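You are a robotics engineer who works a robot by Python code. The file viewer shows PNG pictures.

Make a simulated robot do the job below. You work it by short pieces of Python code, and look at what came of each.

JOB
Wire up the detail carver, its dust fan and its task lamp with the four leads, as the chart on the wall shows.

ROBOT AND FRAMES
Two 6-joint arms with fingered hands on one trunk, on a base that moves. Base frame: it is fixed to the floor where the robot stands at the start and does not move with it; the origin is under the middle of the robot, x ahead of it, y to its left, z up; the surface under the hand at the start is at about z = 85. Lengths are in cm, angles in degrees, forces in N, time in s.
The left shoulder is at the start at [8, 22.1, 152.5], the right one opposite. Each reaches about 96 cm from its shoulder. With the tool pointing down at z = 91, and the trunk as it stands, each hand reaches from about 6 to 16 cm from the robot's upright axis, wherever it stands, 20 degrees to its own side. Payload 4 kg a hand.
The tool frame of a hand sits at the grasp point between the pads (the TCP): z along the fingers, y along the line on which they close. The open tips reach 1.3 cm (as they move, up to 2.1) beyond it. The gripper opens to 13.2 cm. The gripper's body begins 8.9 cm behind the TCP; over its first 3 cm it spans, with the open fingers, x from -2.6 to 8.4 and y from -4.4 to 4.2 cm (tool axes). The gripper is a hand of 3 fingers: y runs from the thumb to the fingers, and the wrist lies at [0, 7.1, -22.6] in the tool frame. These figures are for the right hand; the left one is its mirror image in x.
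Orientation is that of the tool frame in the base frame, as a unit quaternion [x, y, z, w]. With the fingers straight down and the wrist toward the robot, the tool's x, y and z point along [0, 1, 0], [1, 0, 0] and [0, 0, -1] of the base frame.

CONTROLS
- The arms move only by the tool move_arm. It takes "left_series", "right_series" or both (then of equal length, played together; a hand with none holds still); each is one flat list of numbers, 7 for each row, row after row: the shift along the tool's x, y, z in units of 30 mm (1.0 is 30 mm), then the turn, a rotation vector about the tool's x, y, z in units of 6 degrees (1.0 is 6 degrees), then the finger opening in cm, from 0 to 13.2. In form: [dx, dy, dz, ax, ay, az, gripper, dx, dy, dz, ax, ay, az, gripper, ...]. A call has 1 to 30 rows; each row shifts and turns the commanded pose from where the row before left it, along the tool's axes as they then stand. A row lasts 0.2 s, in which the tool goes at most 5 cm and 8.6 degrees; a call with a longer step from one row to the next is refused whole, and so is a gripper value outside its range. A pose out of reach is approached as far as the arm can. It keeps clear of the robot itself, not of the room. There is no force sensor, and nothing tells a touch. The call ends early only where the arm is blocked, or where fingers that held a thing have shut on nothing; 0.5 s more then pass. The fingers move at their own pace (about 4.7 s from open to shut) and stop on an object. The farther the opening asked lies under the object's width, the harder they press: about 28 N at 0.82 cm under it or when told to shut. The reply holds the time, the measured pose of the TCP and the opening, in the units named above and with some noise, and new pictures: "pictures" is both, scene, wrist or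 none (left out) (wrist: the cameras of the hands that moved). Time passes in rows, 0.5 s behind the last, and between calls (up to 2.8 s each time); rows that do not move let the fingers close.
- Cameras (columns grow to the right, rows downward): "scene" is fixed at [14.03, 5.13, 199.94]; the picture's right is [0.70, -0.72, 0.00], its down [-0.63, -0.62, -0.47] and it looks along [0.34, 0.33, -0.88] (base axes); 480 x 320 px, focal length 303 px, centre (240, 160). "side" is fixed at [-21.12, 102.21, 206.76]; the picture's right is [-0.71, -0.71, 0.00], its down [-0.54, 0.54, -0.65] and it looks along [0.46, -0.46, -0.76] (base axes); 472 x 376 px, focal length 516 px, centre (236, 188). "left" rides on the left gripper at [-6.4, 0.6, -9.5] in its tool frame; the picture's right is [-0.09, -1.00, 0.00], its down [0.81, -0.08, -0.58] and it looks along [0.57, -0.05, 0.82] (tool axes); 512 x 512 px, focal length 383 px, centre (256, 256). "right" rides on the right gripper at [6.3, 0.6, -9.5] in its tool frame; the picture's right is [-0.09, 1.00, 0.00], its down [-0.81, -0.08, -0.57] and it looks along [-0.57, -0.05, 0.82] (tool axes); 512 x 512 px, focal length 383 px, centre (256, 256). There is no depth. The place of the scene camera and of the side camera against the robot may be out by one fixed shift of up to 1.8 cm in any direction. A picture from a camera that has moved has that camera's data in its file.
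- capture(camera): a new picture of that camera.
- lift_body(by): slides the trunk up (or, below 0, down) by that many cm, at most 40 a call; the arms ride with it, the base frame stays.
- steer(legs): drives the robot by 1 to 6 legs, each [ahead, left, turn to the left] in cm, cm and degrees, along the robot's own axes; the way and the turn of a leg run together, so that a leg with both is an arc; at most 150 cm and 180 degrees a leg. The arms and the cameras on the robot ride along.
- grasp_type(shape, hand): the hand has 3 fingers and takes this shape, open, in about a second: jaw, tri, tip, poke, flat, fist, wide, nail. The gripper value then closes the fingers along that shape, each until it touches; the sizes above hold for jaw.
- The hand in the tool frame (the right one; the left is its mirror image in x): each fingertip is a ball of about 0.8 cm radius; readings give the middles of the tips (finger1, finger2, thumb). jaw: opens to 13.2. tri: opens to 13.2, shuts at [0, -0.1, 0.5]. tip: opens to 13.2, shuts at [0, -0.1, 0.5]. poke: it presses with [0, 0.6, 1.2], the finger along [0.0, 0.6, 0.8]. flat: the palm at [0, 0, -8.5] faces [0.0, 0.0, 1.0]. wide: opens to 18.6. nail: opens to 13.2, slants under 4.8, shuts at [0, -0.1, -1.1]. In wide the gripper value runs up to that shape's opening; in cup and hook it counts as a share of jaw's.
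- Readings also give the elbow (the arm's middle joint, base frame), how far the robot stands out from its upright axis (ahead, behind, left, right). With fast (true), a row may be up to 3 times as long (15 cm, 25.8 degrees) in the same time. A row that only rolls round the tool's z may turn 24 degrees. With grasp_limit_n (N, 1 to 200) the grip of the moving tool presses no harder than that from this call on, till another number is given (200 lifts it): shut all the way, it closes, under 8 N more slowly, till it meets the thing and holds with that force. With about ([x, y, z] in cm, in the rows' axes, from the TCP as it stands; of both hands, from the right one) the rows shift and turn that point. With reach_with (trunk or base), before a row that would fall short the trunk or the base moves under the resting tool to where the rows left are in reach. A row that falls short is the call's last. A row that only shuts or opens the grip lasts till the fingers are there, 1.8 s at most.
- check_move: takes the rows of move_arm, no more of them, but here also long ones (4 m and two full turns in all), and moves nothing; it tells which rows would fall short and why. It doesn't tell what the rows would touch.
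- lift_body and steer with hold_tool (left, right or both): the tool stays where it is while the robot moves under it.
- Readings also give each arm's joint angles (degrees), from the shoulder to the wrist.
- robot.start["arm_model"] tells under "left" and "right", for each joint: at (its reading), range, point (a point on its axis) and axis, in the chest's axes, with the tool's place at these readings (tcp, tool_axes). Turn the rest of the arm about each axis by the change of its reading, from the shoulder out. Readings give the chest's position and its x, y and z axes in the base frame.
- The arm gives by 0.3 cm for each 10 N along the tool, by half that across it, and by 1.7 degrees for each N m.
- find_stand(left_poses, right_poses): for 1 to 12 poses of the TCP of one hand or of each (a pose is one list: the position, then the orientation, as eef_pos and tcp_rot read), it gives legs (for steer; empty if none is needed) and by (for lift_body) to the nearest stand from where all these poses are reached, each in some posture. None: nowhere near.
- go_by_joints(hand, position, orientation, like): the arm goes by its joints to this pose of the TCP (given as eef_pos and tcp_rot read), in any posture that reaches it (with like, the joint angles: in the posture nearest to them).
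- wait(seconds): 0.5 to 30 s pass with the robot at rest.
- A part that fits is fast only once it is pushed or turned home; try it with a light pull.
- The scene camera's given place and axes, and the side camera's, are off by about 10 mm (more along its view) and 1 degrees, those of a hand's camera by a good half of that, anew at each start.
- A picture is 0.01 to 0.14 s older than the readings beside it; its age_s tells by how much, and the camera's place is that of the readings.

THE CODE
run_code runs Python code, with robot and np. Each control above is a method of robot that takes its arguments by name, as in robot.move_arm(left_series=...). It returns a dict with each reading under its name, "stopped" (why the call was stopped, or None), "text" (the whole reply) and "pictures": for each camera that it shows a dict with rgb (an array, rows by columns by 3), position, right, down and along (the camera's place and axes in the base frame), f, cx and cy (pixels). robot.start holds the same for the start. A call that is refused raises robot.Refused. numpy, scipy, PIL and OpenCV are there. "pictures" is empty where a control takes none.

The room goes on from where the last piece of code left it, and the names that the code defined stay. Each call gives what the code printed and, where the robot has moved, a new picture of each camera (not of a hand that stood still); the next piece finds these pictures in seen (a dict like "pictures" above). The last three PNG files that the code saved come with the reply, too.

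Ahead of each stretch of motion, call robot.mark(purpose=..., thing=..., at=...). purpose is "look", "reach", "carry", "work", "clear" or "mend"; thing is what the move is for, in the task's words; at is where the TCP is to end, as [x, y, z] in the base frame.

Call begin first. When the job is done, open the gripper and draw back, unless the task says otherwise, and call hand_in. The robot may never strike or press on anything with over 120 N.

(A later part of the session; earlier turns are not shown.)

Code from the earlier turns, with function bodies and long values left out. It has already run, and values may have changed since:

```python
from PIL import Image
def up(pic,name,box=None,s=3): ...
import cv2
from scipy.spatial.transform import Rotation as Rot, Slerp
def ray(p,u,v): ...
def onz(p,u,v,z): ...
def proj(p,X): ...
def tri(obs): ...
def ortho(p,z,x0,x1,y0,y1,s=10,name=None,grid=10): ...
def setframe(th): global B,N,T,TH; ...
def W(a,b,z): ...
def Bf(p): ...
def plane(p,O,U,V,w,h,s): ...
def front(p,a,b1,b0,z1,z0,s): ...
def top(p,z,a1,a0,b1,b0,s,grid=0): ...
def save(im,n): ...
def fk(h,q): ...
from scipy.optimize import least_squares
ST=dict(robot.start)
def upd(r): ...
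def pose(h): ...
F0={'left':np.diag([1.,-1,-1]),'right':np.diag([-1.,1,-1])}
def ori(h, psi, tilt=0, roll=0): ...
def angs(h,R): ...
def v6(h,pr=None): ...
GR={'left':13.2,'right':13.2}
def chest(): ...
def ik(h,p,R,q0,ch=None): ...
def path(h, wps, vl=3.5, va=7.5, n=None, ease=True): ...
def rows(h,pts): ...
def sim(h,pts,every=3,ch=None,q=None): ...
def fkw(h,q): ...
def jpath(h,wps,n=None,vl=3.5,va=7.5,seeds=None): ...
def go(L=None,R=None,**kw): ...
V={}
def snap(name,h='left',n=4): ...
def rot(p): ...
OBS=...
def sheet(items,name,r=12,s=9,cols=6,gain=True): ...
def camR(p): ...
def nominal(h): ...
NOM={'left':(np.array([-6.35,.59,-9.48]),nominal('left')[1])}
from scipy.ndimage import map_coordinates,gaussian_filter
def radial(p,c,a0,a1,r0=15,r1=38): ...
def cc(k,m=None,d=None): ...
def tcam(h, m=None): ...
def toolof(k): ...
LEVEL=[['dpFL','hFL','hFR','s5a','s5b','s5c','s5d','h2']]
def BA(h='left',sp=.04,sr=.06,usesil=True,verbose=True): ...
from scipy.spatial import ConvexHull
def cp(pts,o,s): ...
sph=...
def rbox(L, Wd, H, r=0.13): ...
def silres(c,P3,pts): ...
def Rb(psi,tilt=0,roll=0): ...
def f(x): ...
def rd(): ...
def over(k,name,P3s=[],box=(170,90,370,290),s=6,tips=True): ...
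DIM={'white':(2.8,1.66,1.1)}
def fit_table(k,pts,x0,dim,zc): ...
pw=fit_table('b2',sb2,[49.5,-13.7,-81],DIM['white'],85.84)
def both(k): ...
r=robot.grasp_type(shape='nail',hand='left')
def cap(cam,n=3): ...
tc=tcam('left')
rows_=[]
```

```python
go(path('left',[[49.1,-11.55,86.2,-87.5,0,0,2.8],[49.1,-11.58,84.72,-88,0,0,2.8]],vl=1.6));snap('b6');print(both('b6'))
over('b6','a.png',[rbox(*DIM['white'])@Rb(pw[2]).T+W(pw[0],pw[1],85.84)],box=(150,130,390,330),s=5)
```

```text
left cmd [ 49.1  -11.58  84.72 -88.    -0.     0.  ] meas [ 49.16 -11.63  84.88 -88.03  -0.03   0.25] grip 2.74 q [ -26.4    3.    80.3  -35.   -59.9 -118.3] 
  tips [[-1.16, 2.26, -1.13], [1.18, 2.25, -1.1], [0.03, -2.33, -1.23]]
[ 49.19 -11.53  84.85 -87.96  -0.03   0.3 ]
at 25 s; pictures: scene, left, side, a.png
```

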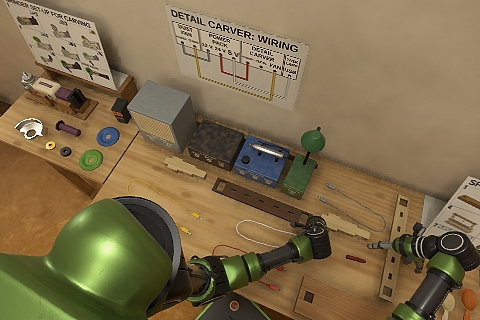

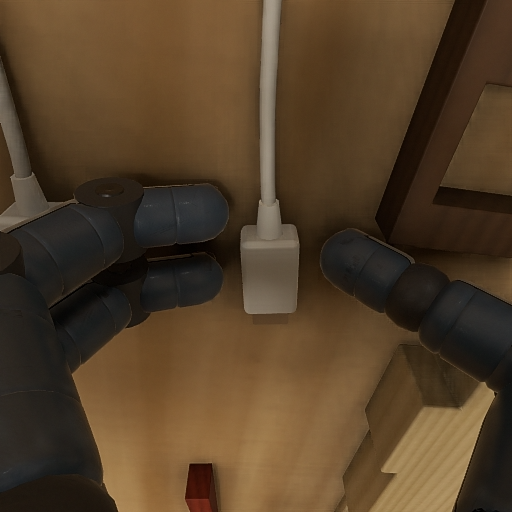

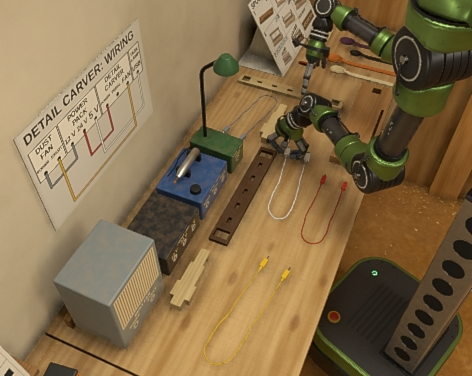

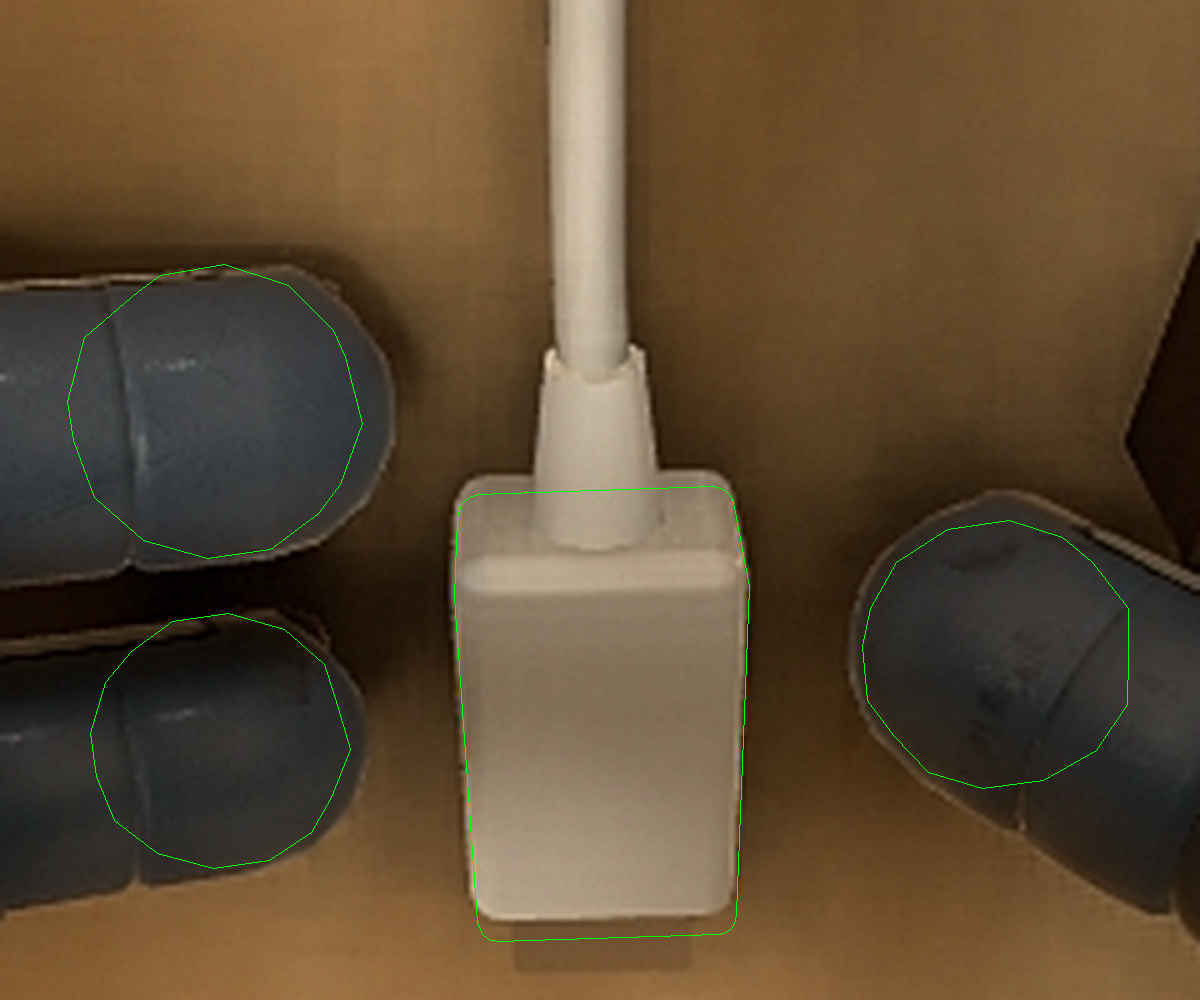

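```python
x=[49.05,-11.55,84.47,-88,0,-.7]
go([x+[2.8]]);snap('b7');print(both('b7'))
go([x+[0]]*3,grasp_limit_n=6);snap('b8');print(both('b8'),V['b8']['n'])
over('b7','a.png',box=(150,130,390,330),s=5);over('b8','b.png',box=(150,130,390,330),s=5)
```

```text
left cmd [ 49.05 -11.55  84.47 -88.     0.    -0.7 ] meas [ 49.3  -11.48  84.8  -88.03  -0.13  -0.22] grip 2.92 q [ -26.2    3.2   80.   -34.5  -59.9 -118.7] 
  tips [[-1.16, 2.26, -1.13], [1.18, 2.25, -1.1], [0.03, -2.31, -1.32]]
[ 49.29 -11.5   84.8  -87.95  -0.13  -0.21]
left cmd [ 49.05 -11.55  84.47 -88.     0.    -0.7 ] meas [ 49.15 -11.52  84.76 -88.03  -0.1   -0.48] grip 1.24 q [ -26.1    3.3   79.8  -34.3  -59.9 -118.8] 
  tips [[-1.24, 1.1, -1.12], [1.19, 1.31, -1.11], [0.02, -1.57, -1.3]]
[ 49.19 -11.49  84.72 -87.98  -0.12  -0.38] (1, 1)
at 27 s; pictures: scene, left, side, a.png, b.png
```

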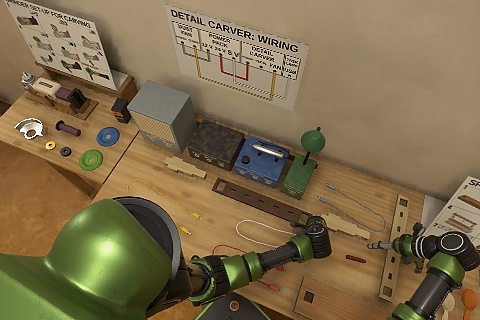

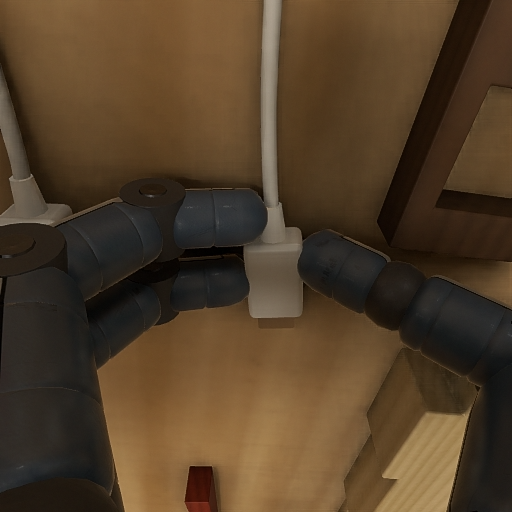

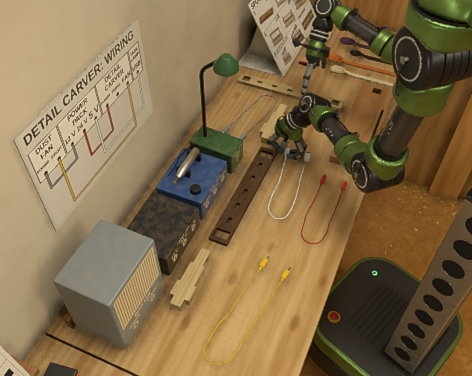

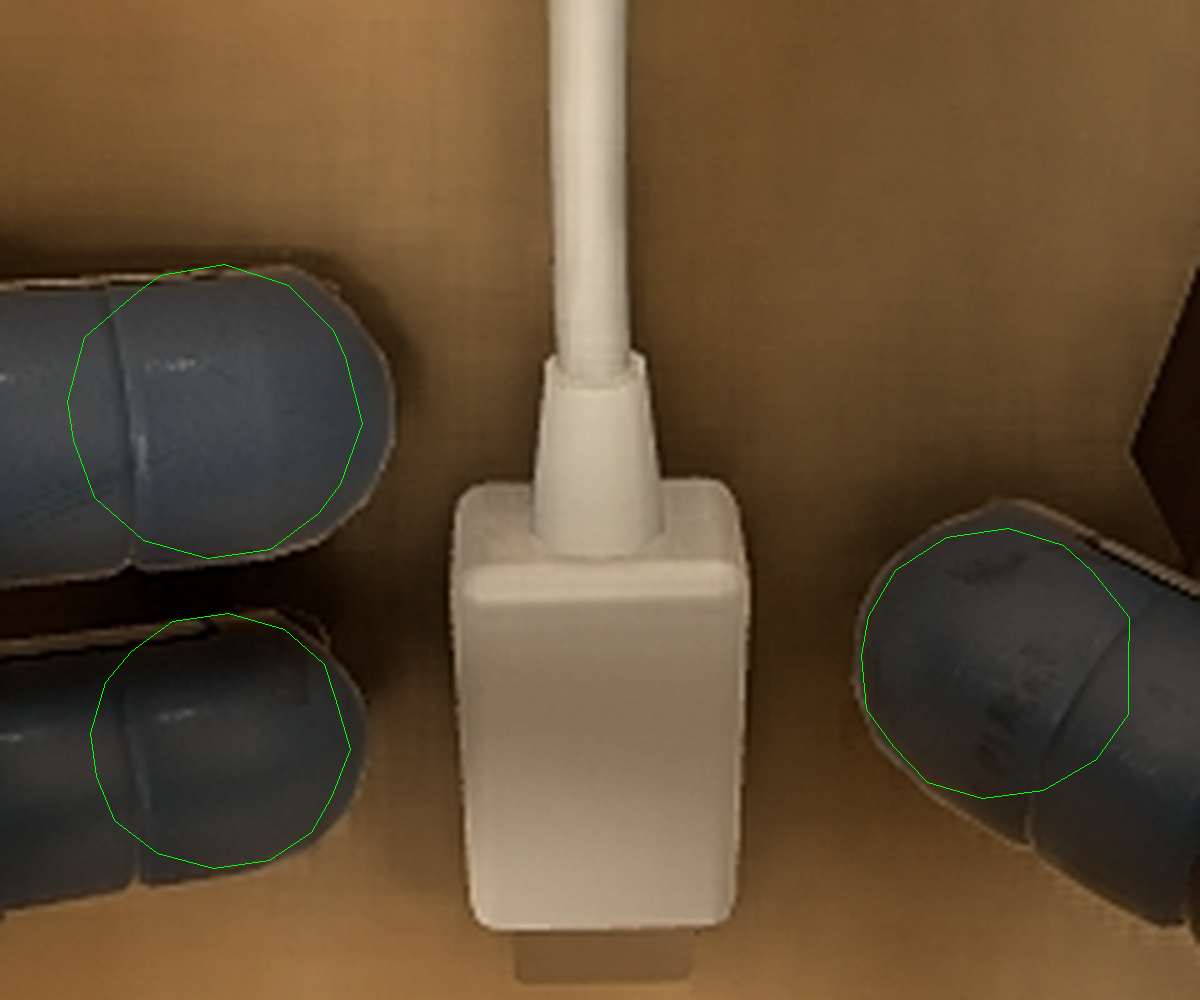

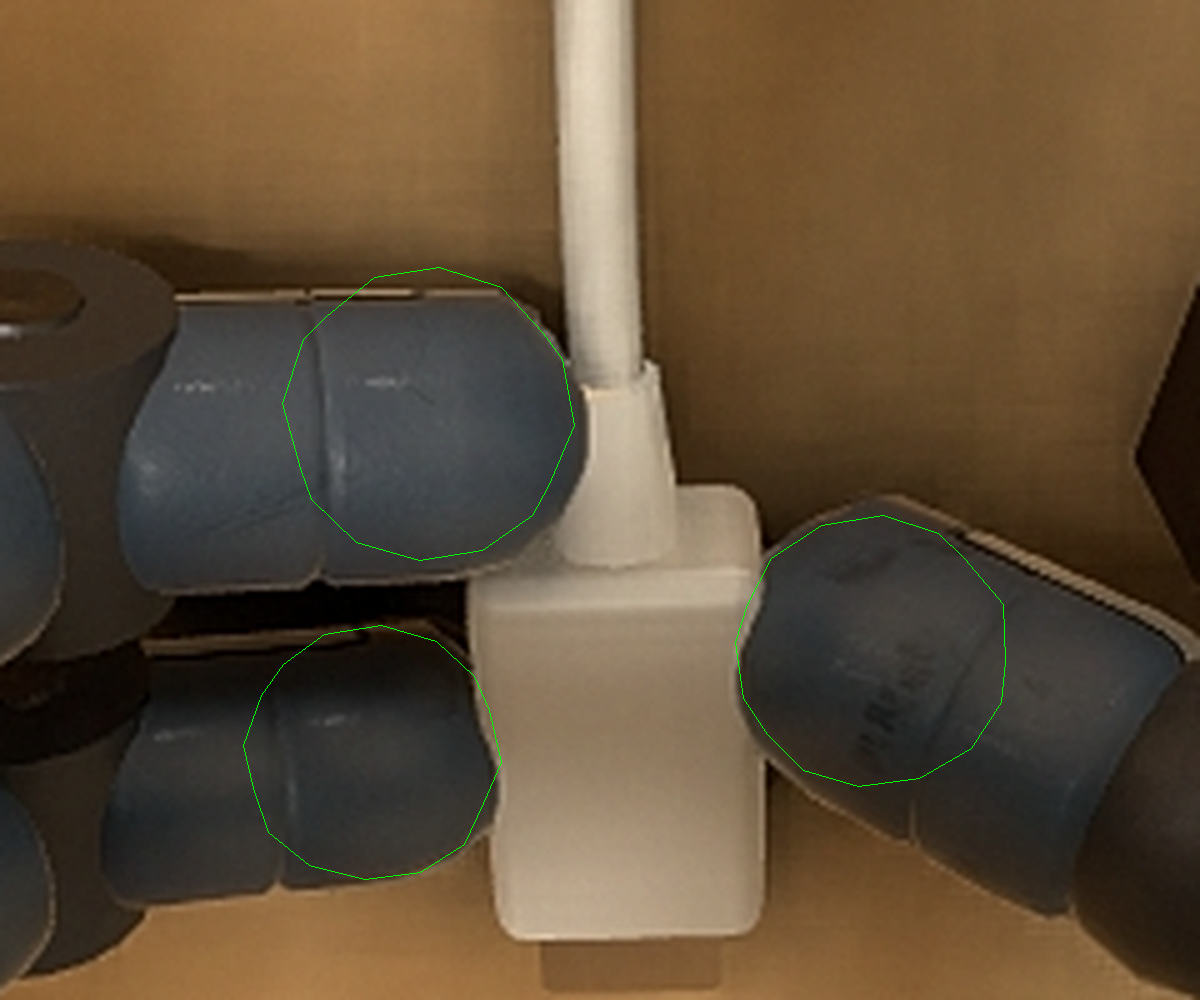

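```python
robot.mark(purpose='carry',thing='white lead to the power pack 5 V socket',at=W(59,29.6,88.5).round(1).tolist())
go([[49.1,-11.55+db,84.47+dz,-88,0,-.7,0] for db,dz in[(0,.6),(0,1.4),(0,2.2),(.1,3.0),(.3,3.8),(.6,4.5)]]);snap('c1');print(both('c1'),V['c1']['n'])
over('c1','a.png',box=(150,130,390,330),s=5)
```

```text
left cmd [ 49.1  -10.95  88.97 -88.     0.    -0.7 ] meas [ 49.11 -11.02  88.94 -88.03  -0.04  -0.57] grip 1.2 q [ -25.6    1.4   89.   -31.9  -65.9 -123.8] 
  tips [[-1.24, 1.1, -1.12], [1.19, 1.31, -1.11], [0.02, -1.57, -1.3]]
[ 49.13 -11.02  88.92 -88.    -0.02  -0.55] (1, 1)
at 29 s; pictures: scene, left, side, a.png
```

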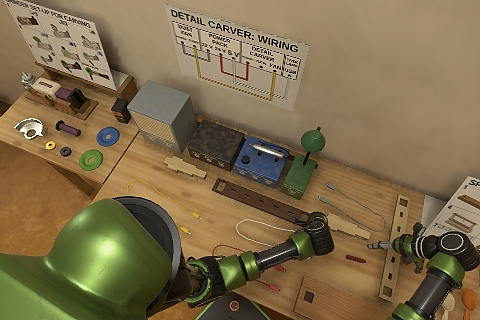

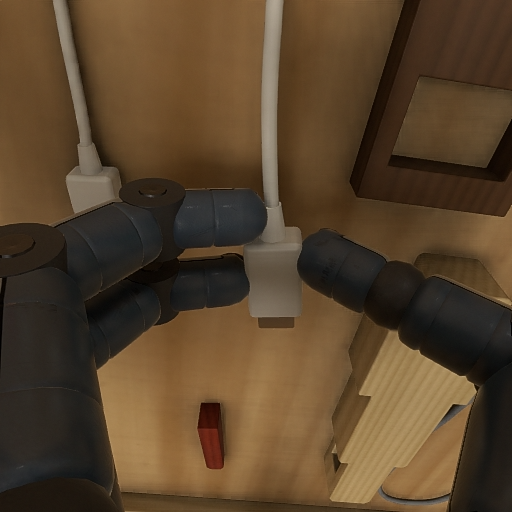

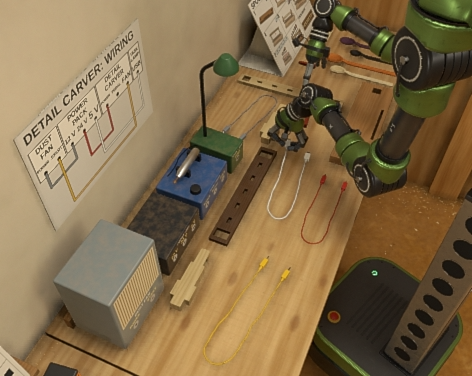

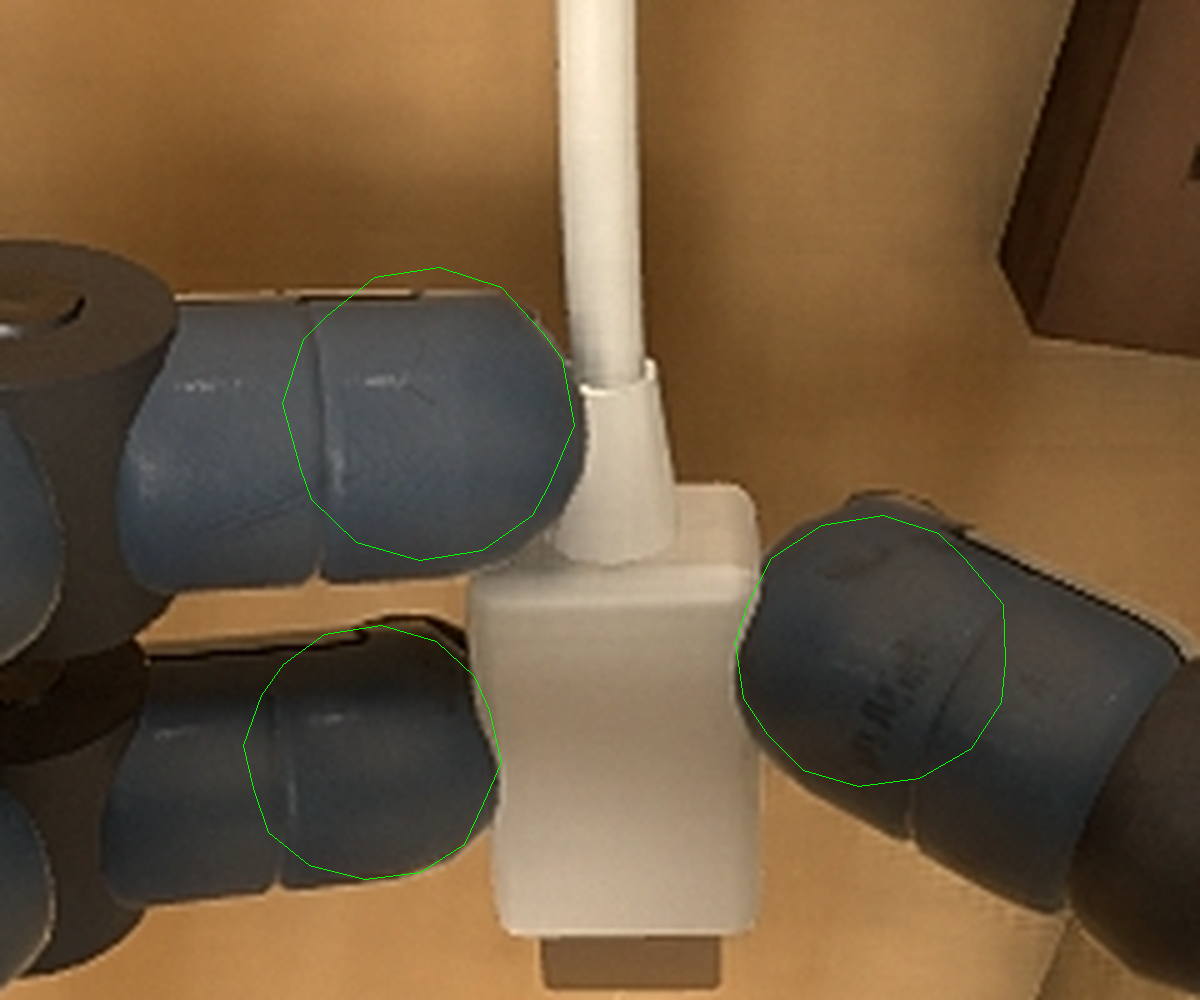

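```python
O5=(150,130)
def Rp(h,e): return F0[h]@Rot.from_euler('ZYX',[e[0],-e[1],e[2]],degrees=True).as_matrix()   # plug axes in the tool
def tongue(l=.9,w=1.2,t=.45): return np.array([[x,y,z] for x in(0,l) for y in(-w/2,w/2) for z in(-t/2,t/2)])
def fit_hand(h,pts,x0,dim,sig=(1,1,.05,20,2,1),extra=None):
    tc=tcam(h);x0=np.array(x0,float)
    def f(x):
        R=Rp(h,x[3:]);r=[silres(tc,rbox(*dim)@R.T+x[:3],pts)/.5,(x-x0)/sig]
        for P3,uv in(extra or []): r.append((proj(tc,R@np.array(P3)+x[:3])-uv)/.7)
        return np.concatenate(r)
    s=least_squares(f,x0);print('inhand',s.x,'res',(s.fun[:len(pts)]/2).round(1),s.fun[len(pts)+6:].round(1));return s.x
sb8=cp([(470,620),(492,890),(530,940),(730,938),(764,900),(765,800),(758,530),(715,486)],O5,5)
sc1=cp([(470,620),(494,890),(530,936),(730,935),(760,900),(761,800),(757,530),(715,484)],O5,5)
g0=fit_hand('left',sb8,[2.3,-.5,-1.1,9,0,.4],DIM['white'],(1,1,.5,20,.2,.2))
g1=fit_hand('left',sc1,g0,DIM['white'])
tc=tcam('left')
def inplug(h,g,uv,z):
    o,d=ray(tcam(h),*uv);R=Rp(h,g[3:]);o=R.T@(o-g[:3]);d=R.T@d;return o+d*(z-o[2])/d[2]
print([inplug('left',g0,cp(u,O5,5),.225) for u in[(544,993),(722,991)]],[inplug('left',g1,cp(u,O5,5),.225) for u in[(544,990),(720,989)]],inplug('left',g0,cp((607,368),O5,5),0))
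for nm,z,a,b in[('pack',85.3,(526,495),(985,499)),('carver',85.3,(356,494),(474,495))]:
    A_=Bf(onz(cc('a2'),a[0]/2,a[1]/2,z));B_=Bf(onz(cc('a2'),b[0]/2,b[1]/2,z));print(nm,A_,B_,np.degrees(np.arctan2(-(B_-A_)[0],(B_-A_)[1])))
A_=Bf(onz(cc('a3'),412/2,652/2,85.3));B_=Bf(onz(cc('a3'),583/2,598/2,85.3));print('lamp',A_,B_,np.degrees(np.arctan2(-(B_-A_)[0],(B_-A_)[1])))
pl=path('left',[[50,-1,98,-68,0,0,0],[52,15,100,-35,0,0,0],[54,27,94.5,-14,0,0,0],[55.5,29.8,90.5,-9,0,0,0]],vl=3,va=6);sim('left',pl,4);print(len(pl))
```

```text
inhand [ 2.18 -0.4  -1.13  8.13 -0.04  0.45] res [ 0.3  0.6 -0.8  0.2  0.6  0.4 -0.1 -0.5] []
inhand [ 2.18 -0.39 -1.1   8.14 -1.    1.21] res [-0.1  0.  -0.6  0.2  0.3 -0.  -0.3 -0.3] []
[array([ 0.7 , -0.58,  0.22]), array([0.74, 0.61, 0.22])] [array([ 0.74, -0.57,  0.22]), array([0.77, 0.6 , 0.22])] [-3.84 -0.01  0.  ]
pack [63.03 25.81 85.3 ] [63.35 44.19 85.3 ] -1.001507194608513
carver [62.94 19.   85.3 ] [63.02 23.73 85.3 ] -0.9821471064357439
lamp [61.92 -4.09 85.3 ] [62.72  3.68 85.3 ] -5.912100947039005
0 [ 49.2 -10.1  90.2 -86.3   0.   -0.6] q [ -24.    1.   91.  -31.  -68. -125.] e0.00 elb [ 18.  14. 115.] wr [ 42. -11. 113.]
4 [ 49.9  -1.7  97.8 -69.4   0.   -0. ] q [ -16.   -4.  109.  -33.  -83. -124.] e0.00 elb [ 16.  17. 115.] wr [ 43.  -4. 120.]
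8 [ 51.3   9.7  99.7 -45.5   0.    0. ] q [  -0.   -6.  115.  -36.  -90. -120.] e0.00 elb [ 15.  17. 115.] wr [ 46.   5. 122.]
12 [ 52.8  21.3  98.3 -23.8   0.    0. ] q [  18.   -5.  111.  -37.  -90. -115.] e0.00 elb [ 16.  17. 115.] wr [ 50.  15. 121.]
16 [55.2 29.3 91.4 -9.8  0.   0. ] q [  29.    1.   93.  -38.  -82. -106.] e0.00 elb [ 20.  18. 115.] wr [ 54.  22. 114.]
17 [55.5 29.8 90.5 -9.   0.   0. ] q [  30.    2.   90.  -38.  -81. -105.] e0.00 elb [ 20.  18. 115.] wr [ 54.  23. 113.]
18
at 29 s; pictures: none, as the robot has not moved
```

```python
go(pl);snap('c2');print(both('c2'),V['c2']['n'])
over('c2','a.png',box=(150,190,390,430),s=5,tips=False)
```

```text
left cmd [55.5 29.8 90.5 -9.  -0.   0. ] meas [55.69 30.13 90.52 -9.07 -0.01 -0.11] grip 1.19 q [  30.     1.4   91.8  -38.2  -81.4 -105.4] 
  tips [[-1.24, 1.1, -1.12], [1.19, 1.31, -1.11], [0.02, -1.57, -1.3]]
[55.64 30.07 90.58 -9.05 -0.02 -0.07] (1, 1)
at 33 s; pictures: scene, left, side, a.png
```

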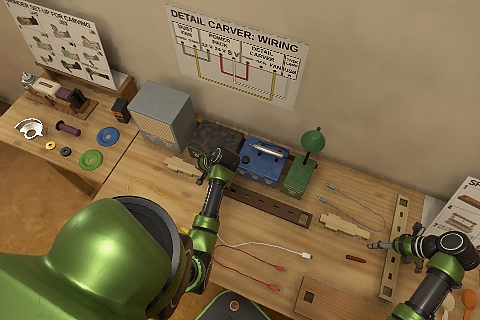

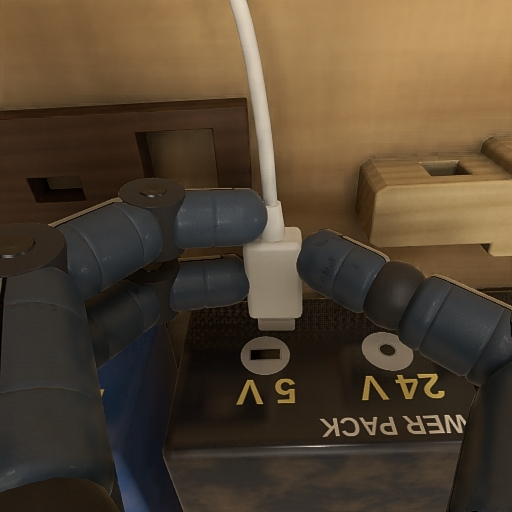

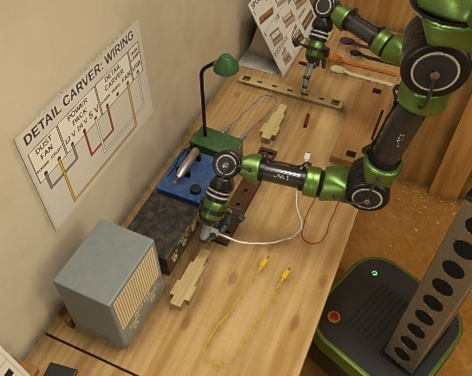

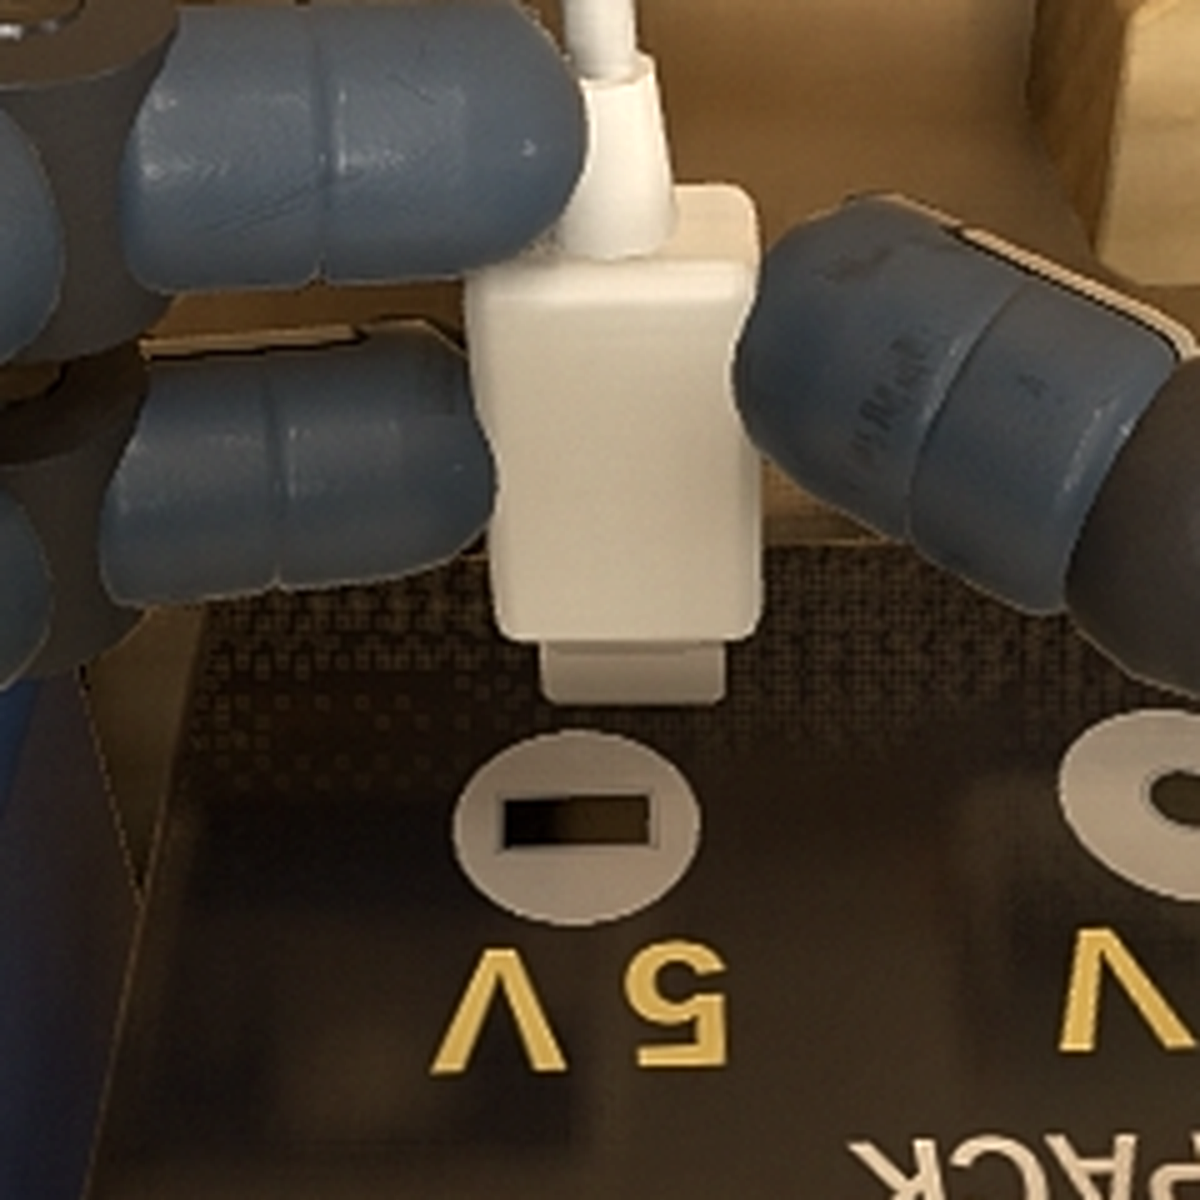

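```python
def ringpts(k,X,psi,r=1.2,w=5,angs_=range(0,360,8),cam=None):
    c=cam or cc(k);R=Rb(psi);g=gaussian_filter(V[k]['rgb'].astype(float)@[.6,.4,0],.5);c0=proj(c,X);out=[];st_=[]
    for a in np.radians(list(angs_)):
        e=proj(c,X+R@[0,r*np.cos(a),r*np.sin(a)]);e2=proj(c,X+R@[0,r*np.cos(a+.01),r*np.sin(a+.01)]);n=np.array([(e2-e)[1],-(e2-e)[0]]);n/=np.linalg.norm(n)
        if n@(e-c0)<0:n=-n
        t=np.arange(-w,w,.05);uv=e+t[:,None]*n;s=np.gradient(map_coordinates(g,[uv[:,1]-.5,uv[:,0]-.5],order=3));j=np.argmin(s)
        if 3<j<len(t)-4: out.append(uv[j]);st_.append(-s[j])
    st_=np.array(st_);return np.array(out)[st_>.4*np.median(st_)]
def ring(k,uv,psi,a0=63.,r=None,angs_=range(0,360,8)):
    c=cc(k);o,d=ray(c,*uv);X=o+d*(a0-o@N)/(d@N);R=Rb(psi)
    for w in(5,2.5):
        pts=ringpts(k,X,psi,r or 1.2,w,angs_);D=np.array([ray(c,*p)[1] for p in pts])
        def f(x):
            t=((x-o)@R[:,0])/(D@R[:,0]);return np.linalg.norm(o+D*t[:,None]-x,axis=1)-(r or 1.2)
        s=least_squares(f,X,loss='cauchy',f_scale=.02);X=s.x
    return X,proj(c,X),np.median(abs(s.fun)),len(pts)
for k,uv in[('a1',(53.9,159.5)),('a2',(314.7,284)),('c2',(265.4,354.5)),('c2',(387,350)),('a2',(390.5,285)),('a2',(190.5,283.5)),('a1',(207.5,221)),('a3',(243.5,355.5)),('a3',(376,316.5))]:
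    X,u,e,n=ring(k,uv,-1);print(k,Bf(X),u,round(e,3),n)
OBS['5V']={k:tuple(ring(k,uv,-1)[1]) for k,uv in[('a1',(53.9,159.5)),('a2',(314.7,284)),('c2',(265.4,354.5))]}
OBS['24V']={k:tuple(ring(k,uv,-1)[1]) for k,uv in[('c2',(387,350)),('a2',(390.5,285))]}
OBS['lh1']['c2']=(420,162);OBS['lh2']['c2']=(471,173.5);OBS['lh3']['c2']=(432,176)
OBS['hNL']={'a2':(604/2,294/2),'c2':(213,128)};OBS['hNR']={'a2':(507/2,293/2),'c2':(135,133)}
OBS['s1a']={'a2':(423/2,344/2),'c2':(80,177)};OBS['s1b']={'a2':(424/2,367/2),'c2':(87,198.5)}
sheet([(k+' '+v,V[v],uv) for k in['5V','24V','lh1','lh2','lh3','hNL','hNR','s1a','s1b'] for v,uv in OBS[k].items() if v in('a2','c2')],'a.png')
```

```text
a1 [64.45 28.98 87.46] [ 54.1  160.07] 0.007 39
a2 [64.65 29.84 87.81] [314.53 284.44] 0.006 45
c2 [63.98 29.48 88.55] [265.21 354.53] 0.006 45
c2 [64.19 35.44 88.48] [387.13 350.24] 0.003 41
a2 [64.94 35.85 87.67] [390.21 285.28] 0.009 40
a2 [64.53 20.11 87.8 ] [190.59 283.67] 0.005 45
a1 [64.65 40.87 87.5 ] [207.27 221.38] 0.008 45
a3 [63.27 -1.13 88.42] [243.25 355.7 ] 0.025 45
a3 [64.55  9.17 88.1 ] [375.85 316.83] 0.005 45
at 33 s; pictures: a.png
```

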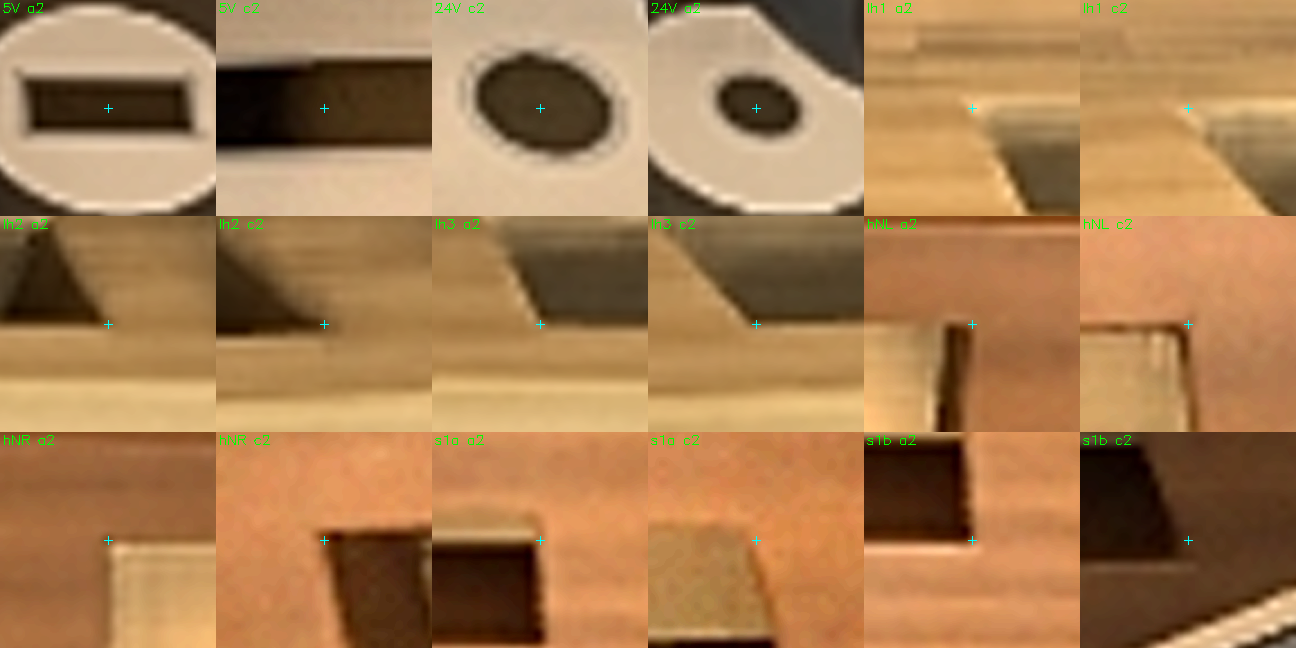

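```python
OBS['lh2']['c2']=(472,174.5);OBS['lh3']['c2']=(431.5,176);OBS['hNR']['c2']=(135,132.3);OBS['s1a']={'a2':(211.3,169.3),'c2':(78.8,174.8)};OBS['s1b']={'a2':(212,183.7),'c2':(85.8,200.5)}
LEVEL[0]+=['hNL','hNR','s1a','s1b']
def avgpose(k):
    p=V[k]
    if p.get('avg'):return
    P1,R1=toolof(k);P2,R2=p['pose'];P_=(P1+P2)/2;R_=Rot.from_matrix([R1,R2]).mean().as_matrix();t,R=NOM[p['h']]
    C=R_@R;p.update(position=P_+R_@t,right=C[:,0],down=C[:,1],along=C[:,2],avg=True)
for k in V:
    if V[k]['h']=='left':avgpose(k)
m,PT,DV=BA(sp=.06,sr=.07,verbose=False);print(Bf(PT['5V']),Bf(PT['24V']),Bf(PT['hNL']))
def cyl(x0,x1,r0,r1=None,n=32):
    a=np.linspace(0,2*np.pi,n,endpoint=False);r1=r0 if r1 is None else r1
    return np.vstack([np.c_[np.full(n,x0),r0*np.cos(a),r0*np.sin(a)],np.c_[np.full(n,x1),r1*np.cos(a),r1*np.sin(a)]])
TL={'white':.76}
PARTS={'white':[rbox(*DIM['white']),tongue(TL['white']),cyl(-2.8,-3.8,.37,.28)]}
BALL=np.vstack([sph*[i,j,k] for i in(1,-1) for j in(1,-1) for k in(1,-1)])
def edges(img,cam,parts,X,R,w,occ=[],use=None):
    H=[ConvexHull(proj(cam,P@R.T+X)) for P in parts];im=gaussian_filter(img.astype(float),(.5,.5,0));out=[]
    cord=ConvexHull(proj(cam,cyl(parts[2][:,0].min(),-7,.24)@R.T+X))
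    for i,h_ in enumerate(H):
        if use is not None and i not in use: continue
        v=h_.points[h_.vertices];v=np.vstack([v,v[:1]]);L=np.r_[0,np.cumsum(np.linalg.norm(np.diff(v,axis=0),axis=1))]
        for t in np.arange(0,L[-1],1.5):
            j=np.searchsorted(L,t,'right')-1;d=(v[j+1]-v[j])/(L[j+1]-L[j]);e=v[j]+d*(t-L[j]);n=np.array([d[1],-d[0]])
            if any((o.equations[:,:2]@e+o.equations[:,2]).max()<1.5 for o in [x for jj,x in enumerate(H) if jj!=i and not(i==0 and jj==1)]+occ+[cord]): continue
            tt=np.arange(-w,w,.1);uv=e+tt[:,None]*n
            gr=np.linalg.norm([np.gradient(map_coordinates(im[...,c],[uv[:,1]-.5,uv[:,0]-.5],order=3,prefilter=False)) for c in range(3)],axis=0)*10
            j=np.argmax(gr*np.exp(-(tt/w)**2/2))
            j0=max(j-6,0);j=j0+np.argmax(gr[j0:j+7])
            if 1<j<len(tt)-2 and gr[j]>7: out.append((i,uv[j]))
    return out
def fingerocc(k):
    tc=tcam(V[k]['h']);return [ConvexHull(proj(tc,np.vstack([BALL*.93+t,BALL*.93+t+[0,np.sign(t[1])*2,-.8]]))) for t in V[k]['tips']]
def eres(cam,parts,X,R,E): return np.concatenate([silres(cam,P@R.T+X,[u for j,u in E if j==i]) for i,P in enumerate(parts) if any(j==i for j,u in E)])
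def draw(k,cam,parts,X,R,E,name,box=None,s=6,extra=[],gain=1.4):
    if box is None:
        c=proj(cam,X-R[:,0]*.8).astype(int);box=(c[0]-75,c[1]-90,c[0]+75,c[1]+80)
    box=tuple(int(b) for b in box)
    im=np.array(Image.fromarray(V[k]['rgb']).crop(box).resize(((box[2]-box[0])*s,(box[3]-box[1])*s),Image.LANCZOS));im=np.clip(im*gain,0,255).astype(np.uint8);raw=im.copy()
    for P in [P@R.T+X for P in parts]+extra:
        uv=proj(cam,P);uv=uv[ConvexHull(uv).vertices];cv2.polylines(im,[((uv-box[:2])*s).round().astype(np.int32)],True,(0,255,0),1)
    for i,u in E: cv2.circle(im,tuple(int(a) for a in((u-box[:2])*s).round()),2,(0,200,255),-1)
    save(np.hstack([raw,im]),name)
def auto_hand(k,col,g,name='a.png',ws=(4,2.5,2),use=None,sig=(.1,.1,.04,5,5,1.5),gref=None):
    h=V[k]['h'];tc=tcam(h);parts=PARTS[col];g=np.array(g,float);gref=g.copy() if gref is None else np.array(gref);pv=np.array([-DIM[col][0]+1.2,0,.3]);p0=gref[:3]+Rp(h,gref[3:])@pv
    for w in ws:
        E=edges(V[k]['rgb'],tc,parts,g[:3],Rp(h,g[3:]),w,fingerocc(k),use)
        def f(x):
            R=Rp(h,x[3:]);r=eres(tc,parts,x[:3],R,E)/.5
            return np.r_[np.sign(r)*np.sqrt(np.log1p(r*r))*.5,(x[:3]+R@pv-p0)/sig[:3],(x[3:]-gref[3:])/sig[3:]]
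        g=least_squares(f,g).x
    R=Rp(h,g[3:]);print('inhand',g,'tip',g[:3]+R[:,0]*TL[col],'n',len(E),'med',np.median(abs(eres(tc,parts,g[:3],R,E))).round(2))
    if name:draw(k,tc,parts,g[:3],R,E,name)
    return g
gb8=auto_hand('b8','white',g0,'a.png');gc1=auto_hand('c1','white',gb8,None);g=auto_hand('c2','white',gb8,'b.png')
RR=1.11
for k,uv in[('a1',(53.9,159.5)),('a2',(314.7,284)),('c2',(265.4,354.5)),('c2',(387,350))]:print(Bf(ring(k,uv,-1,r=RR)[0]))
```

```text
m [-0.4   0.35 -0.77 -0.83 -0.09  0.27] sd [0.05 0.05 0.06 0.22 0.21 0.16] chi2 63.392839281066266 166
[62.84 29.57 89.47] [62.88 35.01 89.52] [53.45 28.21 86.58]
inhand [ 2.18 -0.41 -1.11  8.49 -1.05  1.18] tip [ 2.93 -0.52 -1.1 ] n 136 med 0.21
inhand [ 2.18 -0.41 -1.09  8.65 -0.86  2.69] tip [ 2.93 -0.52 -1.07] n 135 med 0.19
inhand [ 2.13 -0.4  -1.22  8.91  3.43  2.99] tip [ 2.88 -0.52 -1.26] n 143 med 0.17
[62.91 29.62 89.21]
[62.9  29.57 89.36]
[62.91 29.56 89.41]
[63.1  35.08 89.35]
at 33 s; pictures: a.png, b.png
```

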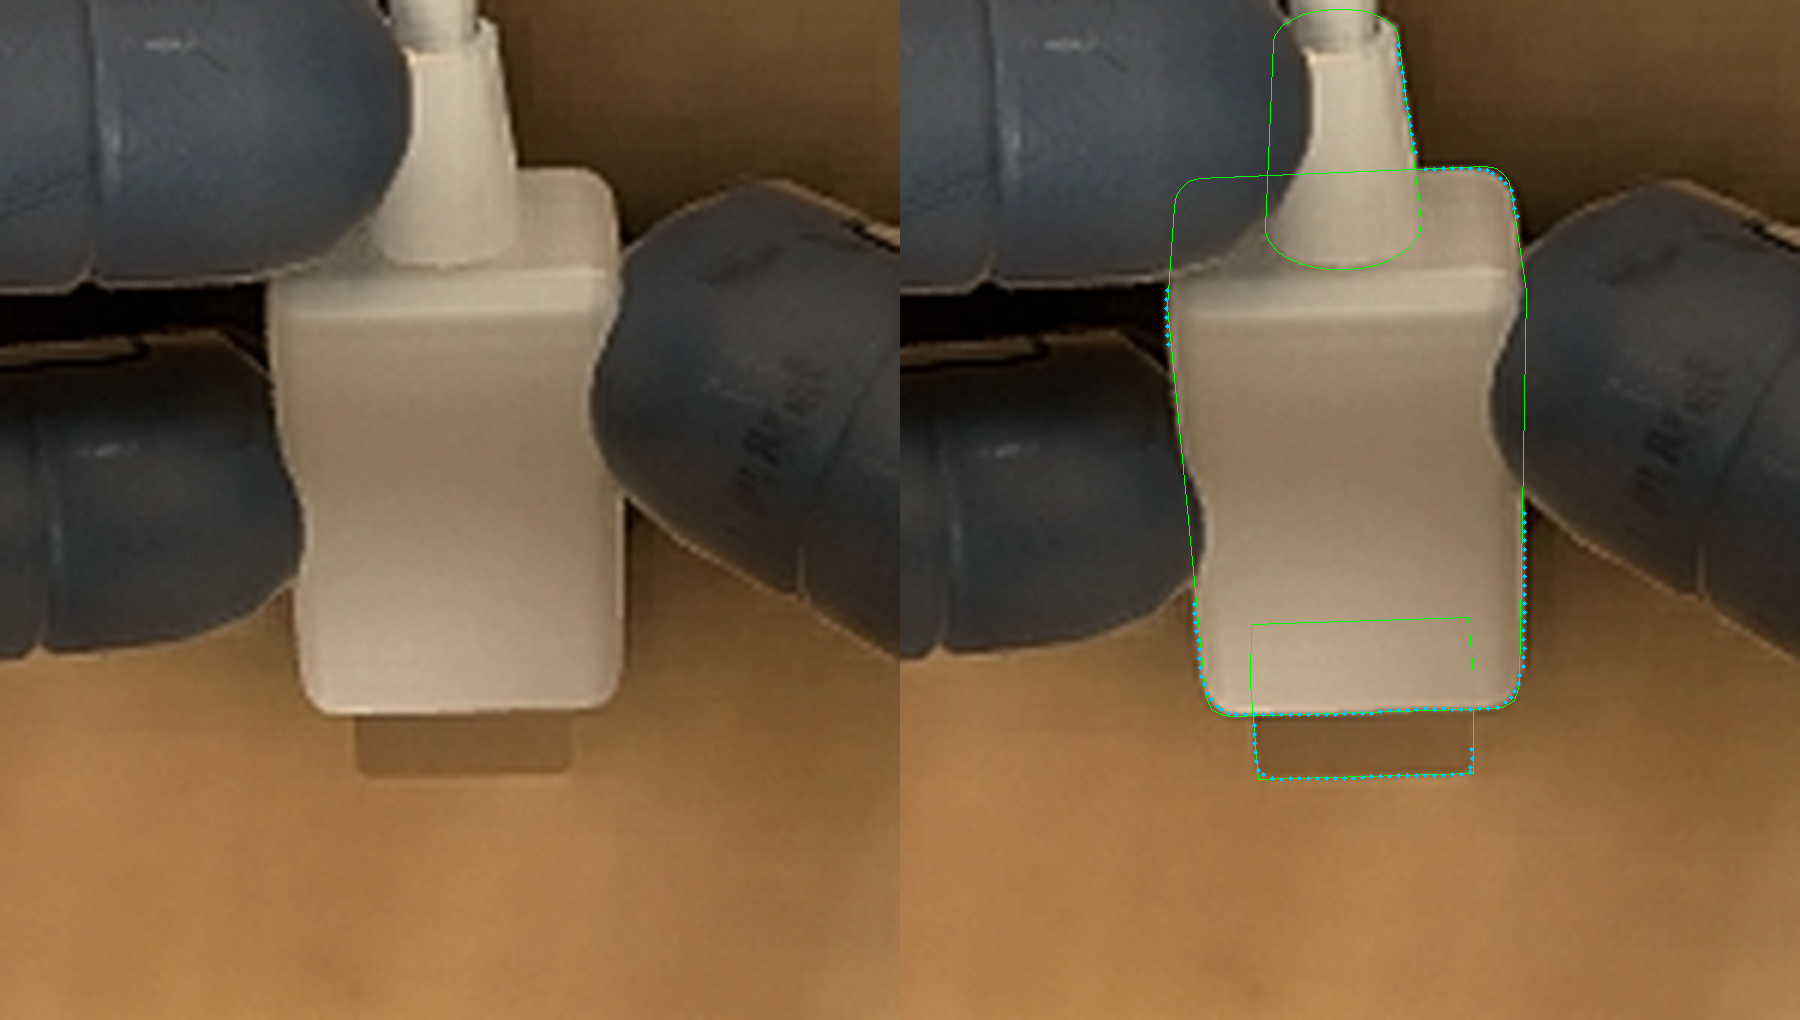

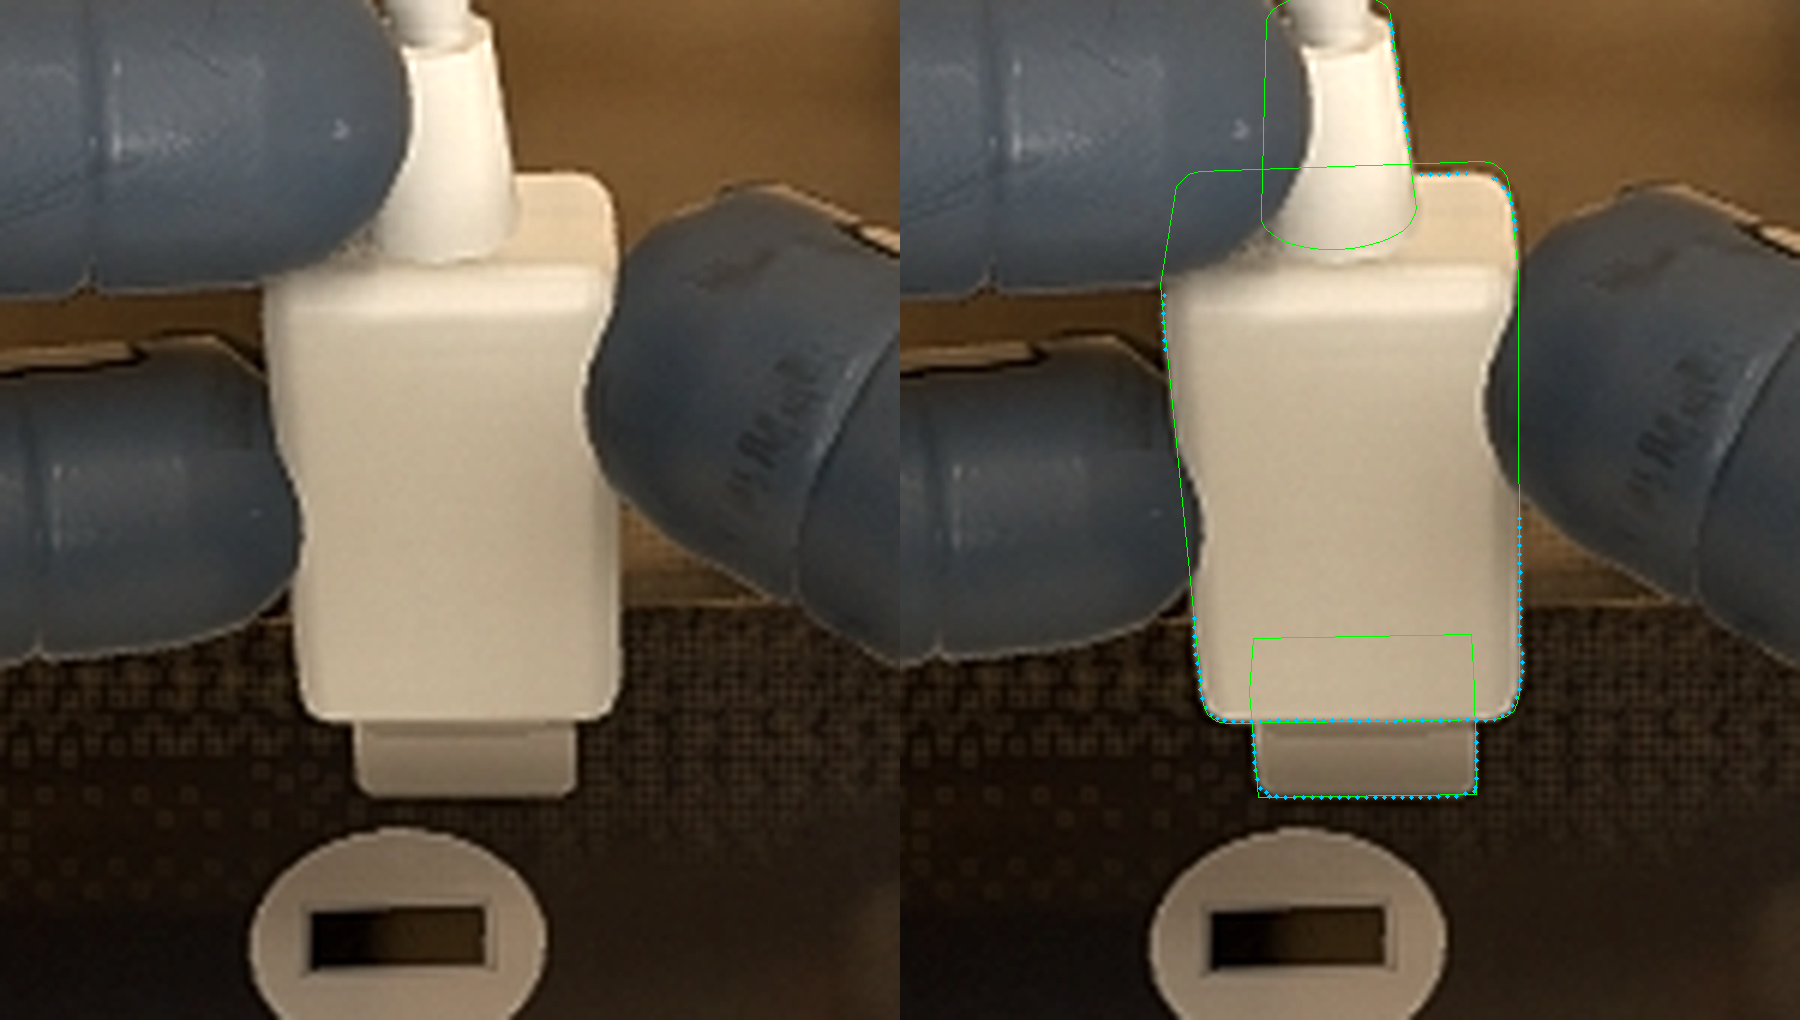

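```python
TL['white']=.8;PARTS['white'][1]=tongue(.8)
g=np.array([2.15,-.4,-1.2,8.7,2,1.5])
def toolfor(h,g,col,S,psi,gap,tilt=0,roll=0):
    Rw=Rb(psi,tilt,roll);R=Rw@Rp(h,g[3:]).T
    tip=S-Rb(psi)[:,0]*gap;return v6(h,(tip-Rw[:,0]*TL[col]-R@g[:3],R))
SOC={'5V':(W(62.89,29.56,89.42),-1)}
def offs(k,col,g,soc,angs_=range(-20,201,6),r=None):
    h=V[k]['h'];S,psi=SOC[soc];X,uv,e,n=ring(k,proj(cc(k),S),psi,Bf(S)[0],r or RR,angs_)
    P_,R_=toolof(k);Rw=R_@Rp(h,g[3:]);tip=P_+R_@g[:3]+Rw[:,0]*TL[col]
    o,d=ray(cc(k),*uv);X2=o+d*((S-o)@d)
    e_=Rot.from_matrix(Rb(psi).T@Rw).as_euler('ZYX',degrees=True)*[1,-1,1]
    print('ring',Bf(X),round(e,3),n,'tip-socket by size',Rb(psi).T@(tip-X),'by map',Rb(psi).T@(tip-X2),'ang',e_)
    return Rb(psi).T@(tip-X),Rb(psi).T@(tip-X2)
x=toolfor('left',g,'white',*SOC['5V'],.55);print(x)
x[1]-=.15;x[2]-=.05
x0=x.copy();x0[0]-=1.2;x0[2]+=.2
go(path('left',[list(x0)+[0],list(x)+[0]],vl=1.3));snap('c3');avgpose('c3');print(v6('left',toolof('c3')))
g3=auto_hand('c3','white',g);offs('c3','white',g,'5V');offs('c3','white',g3,'5V')
```

```text
[59.31 29.52 88.3  -9.75 -1.75 -1.79]
left cmd [59.31 29.37 88.25 -9.75 -1.75 -1.79] meas [59.4  29.54 88.15 -9.66 -1.66 -1.55] grip 1.19 q [  28.9    8.7   79.4  -37.8  -79.3 -103. ] 
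  tips [[-1.24, 1.1, -1.12], [1.19, 1.31, -1.11], [0.02, -1.57, -1.3]]
[59.41 29.48 88.17 -9.62 -1.66 -1.53]
inhand [ 2.18 -0.42 -1.15  9.06  0.56  2.84] tip [ 2.97 -0.54 -1.16] n 144 med 0.19
ring [62.82 29.65 89.28] 0.003 37 tip-socket by size [-0.38 -0.13  0.02] by map [-0.35 -0.13 -0.02] ang [0.13 0.13 0.24]
ring [62.82 29.65 89.28] 0.003 37 tip-socket by size [-0.36 -0.11 -0.05] by map [-0.32 -0.11 -0.09] ang [ 0.45 -1.32  1.6 ]
at 38 s; pictures: scene, left, side, a.png
```

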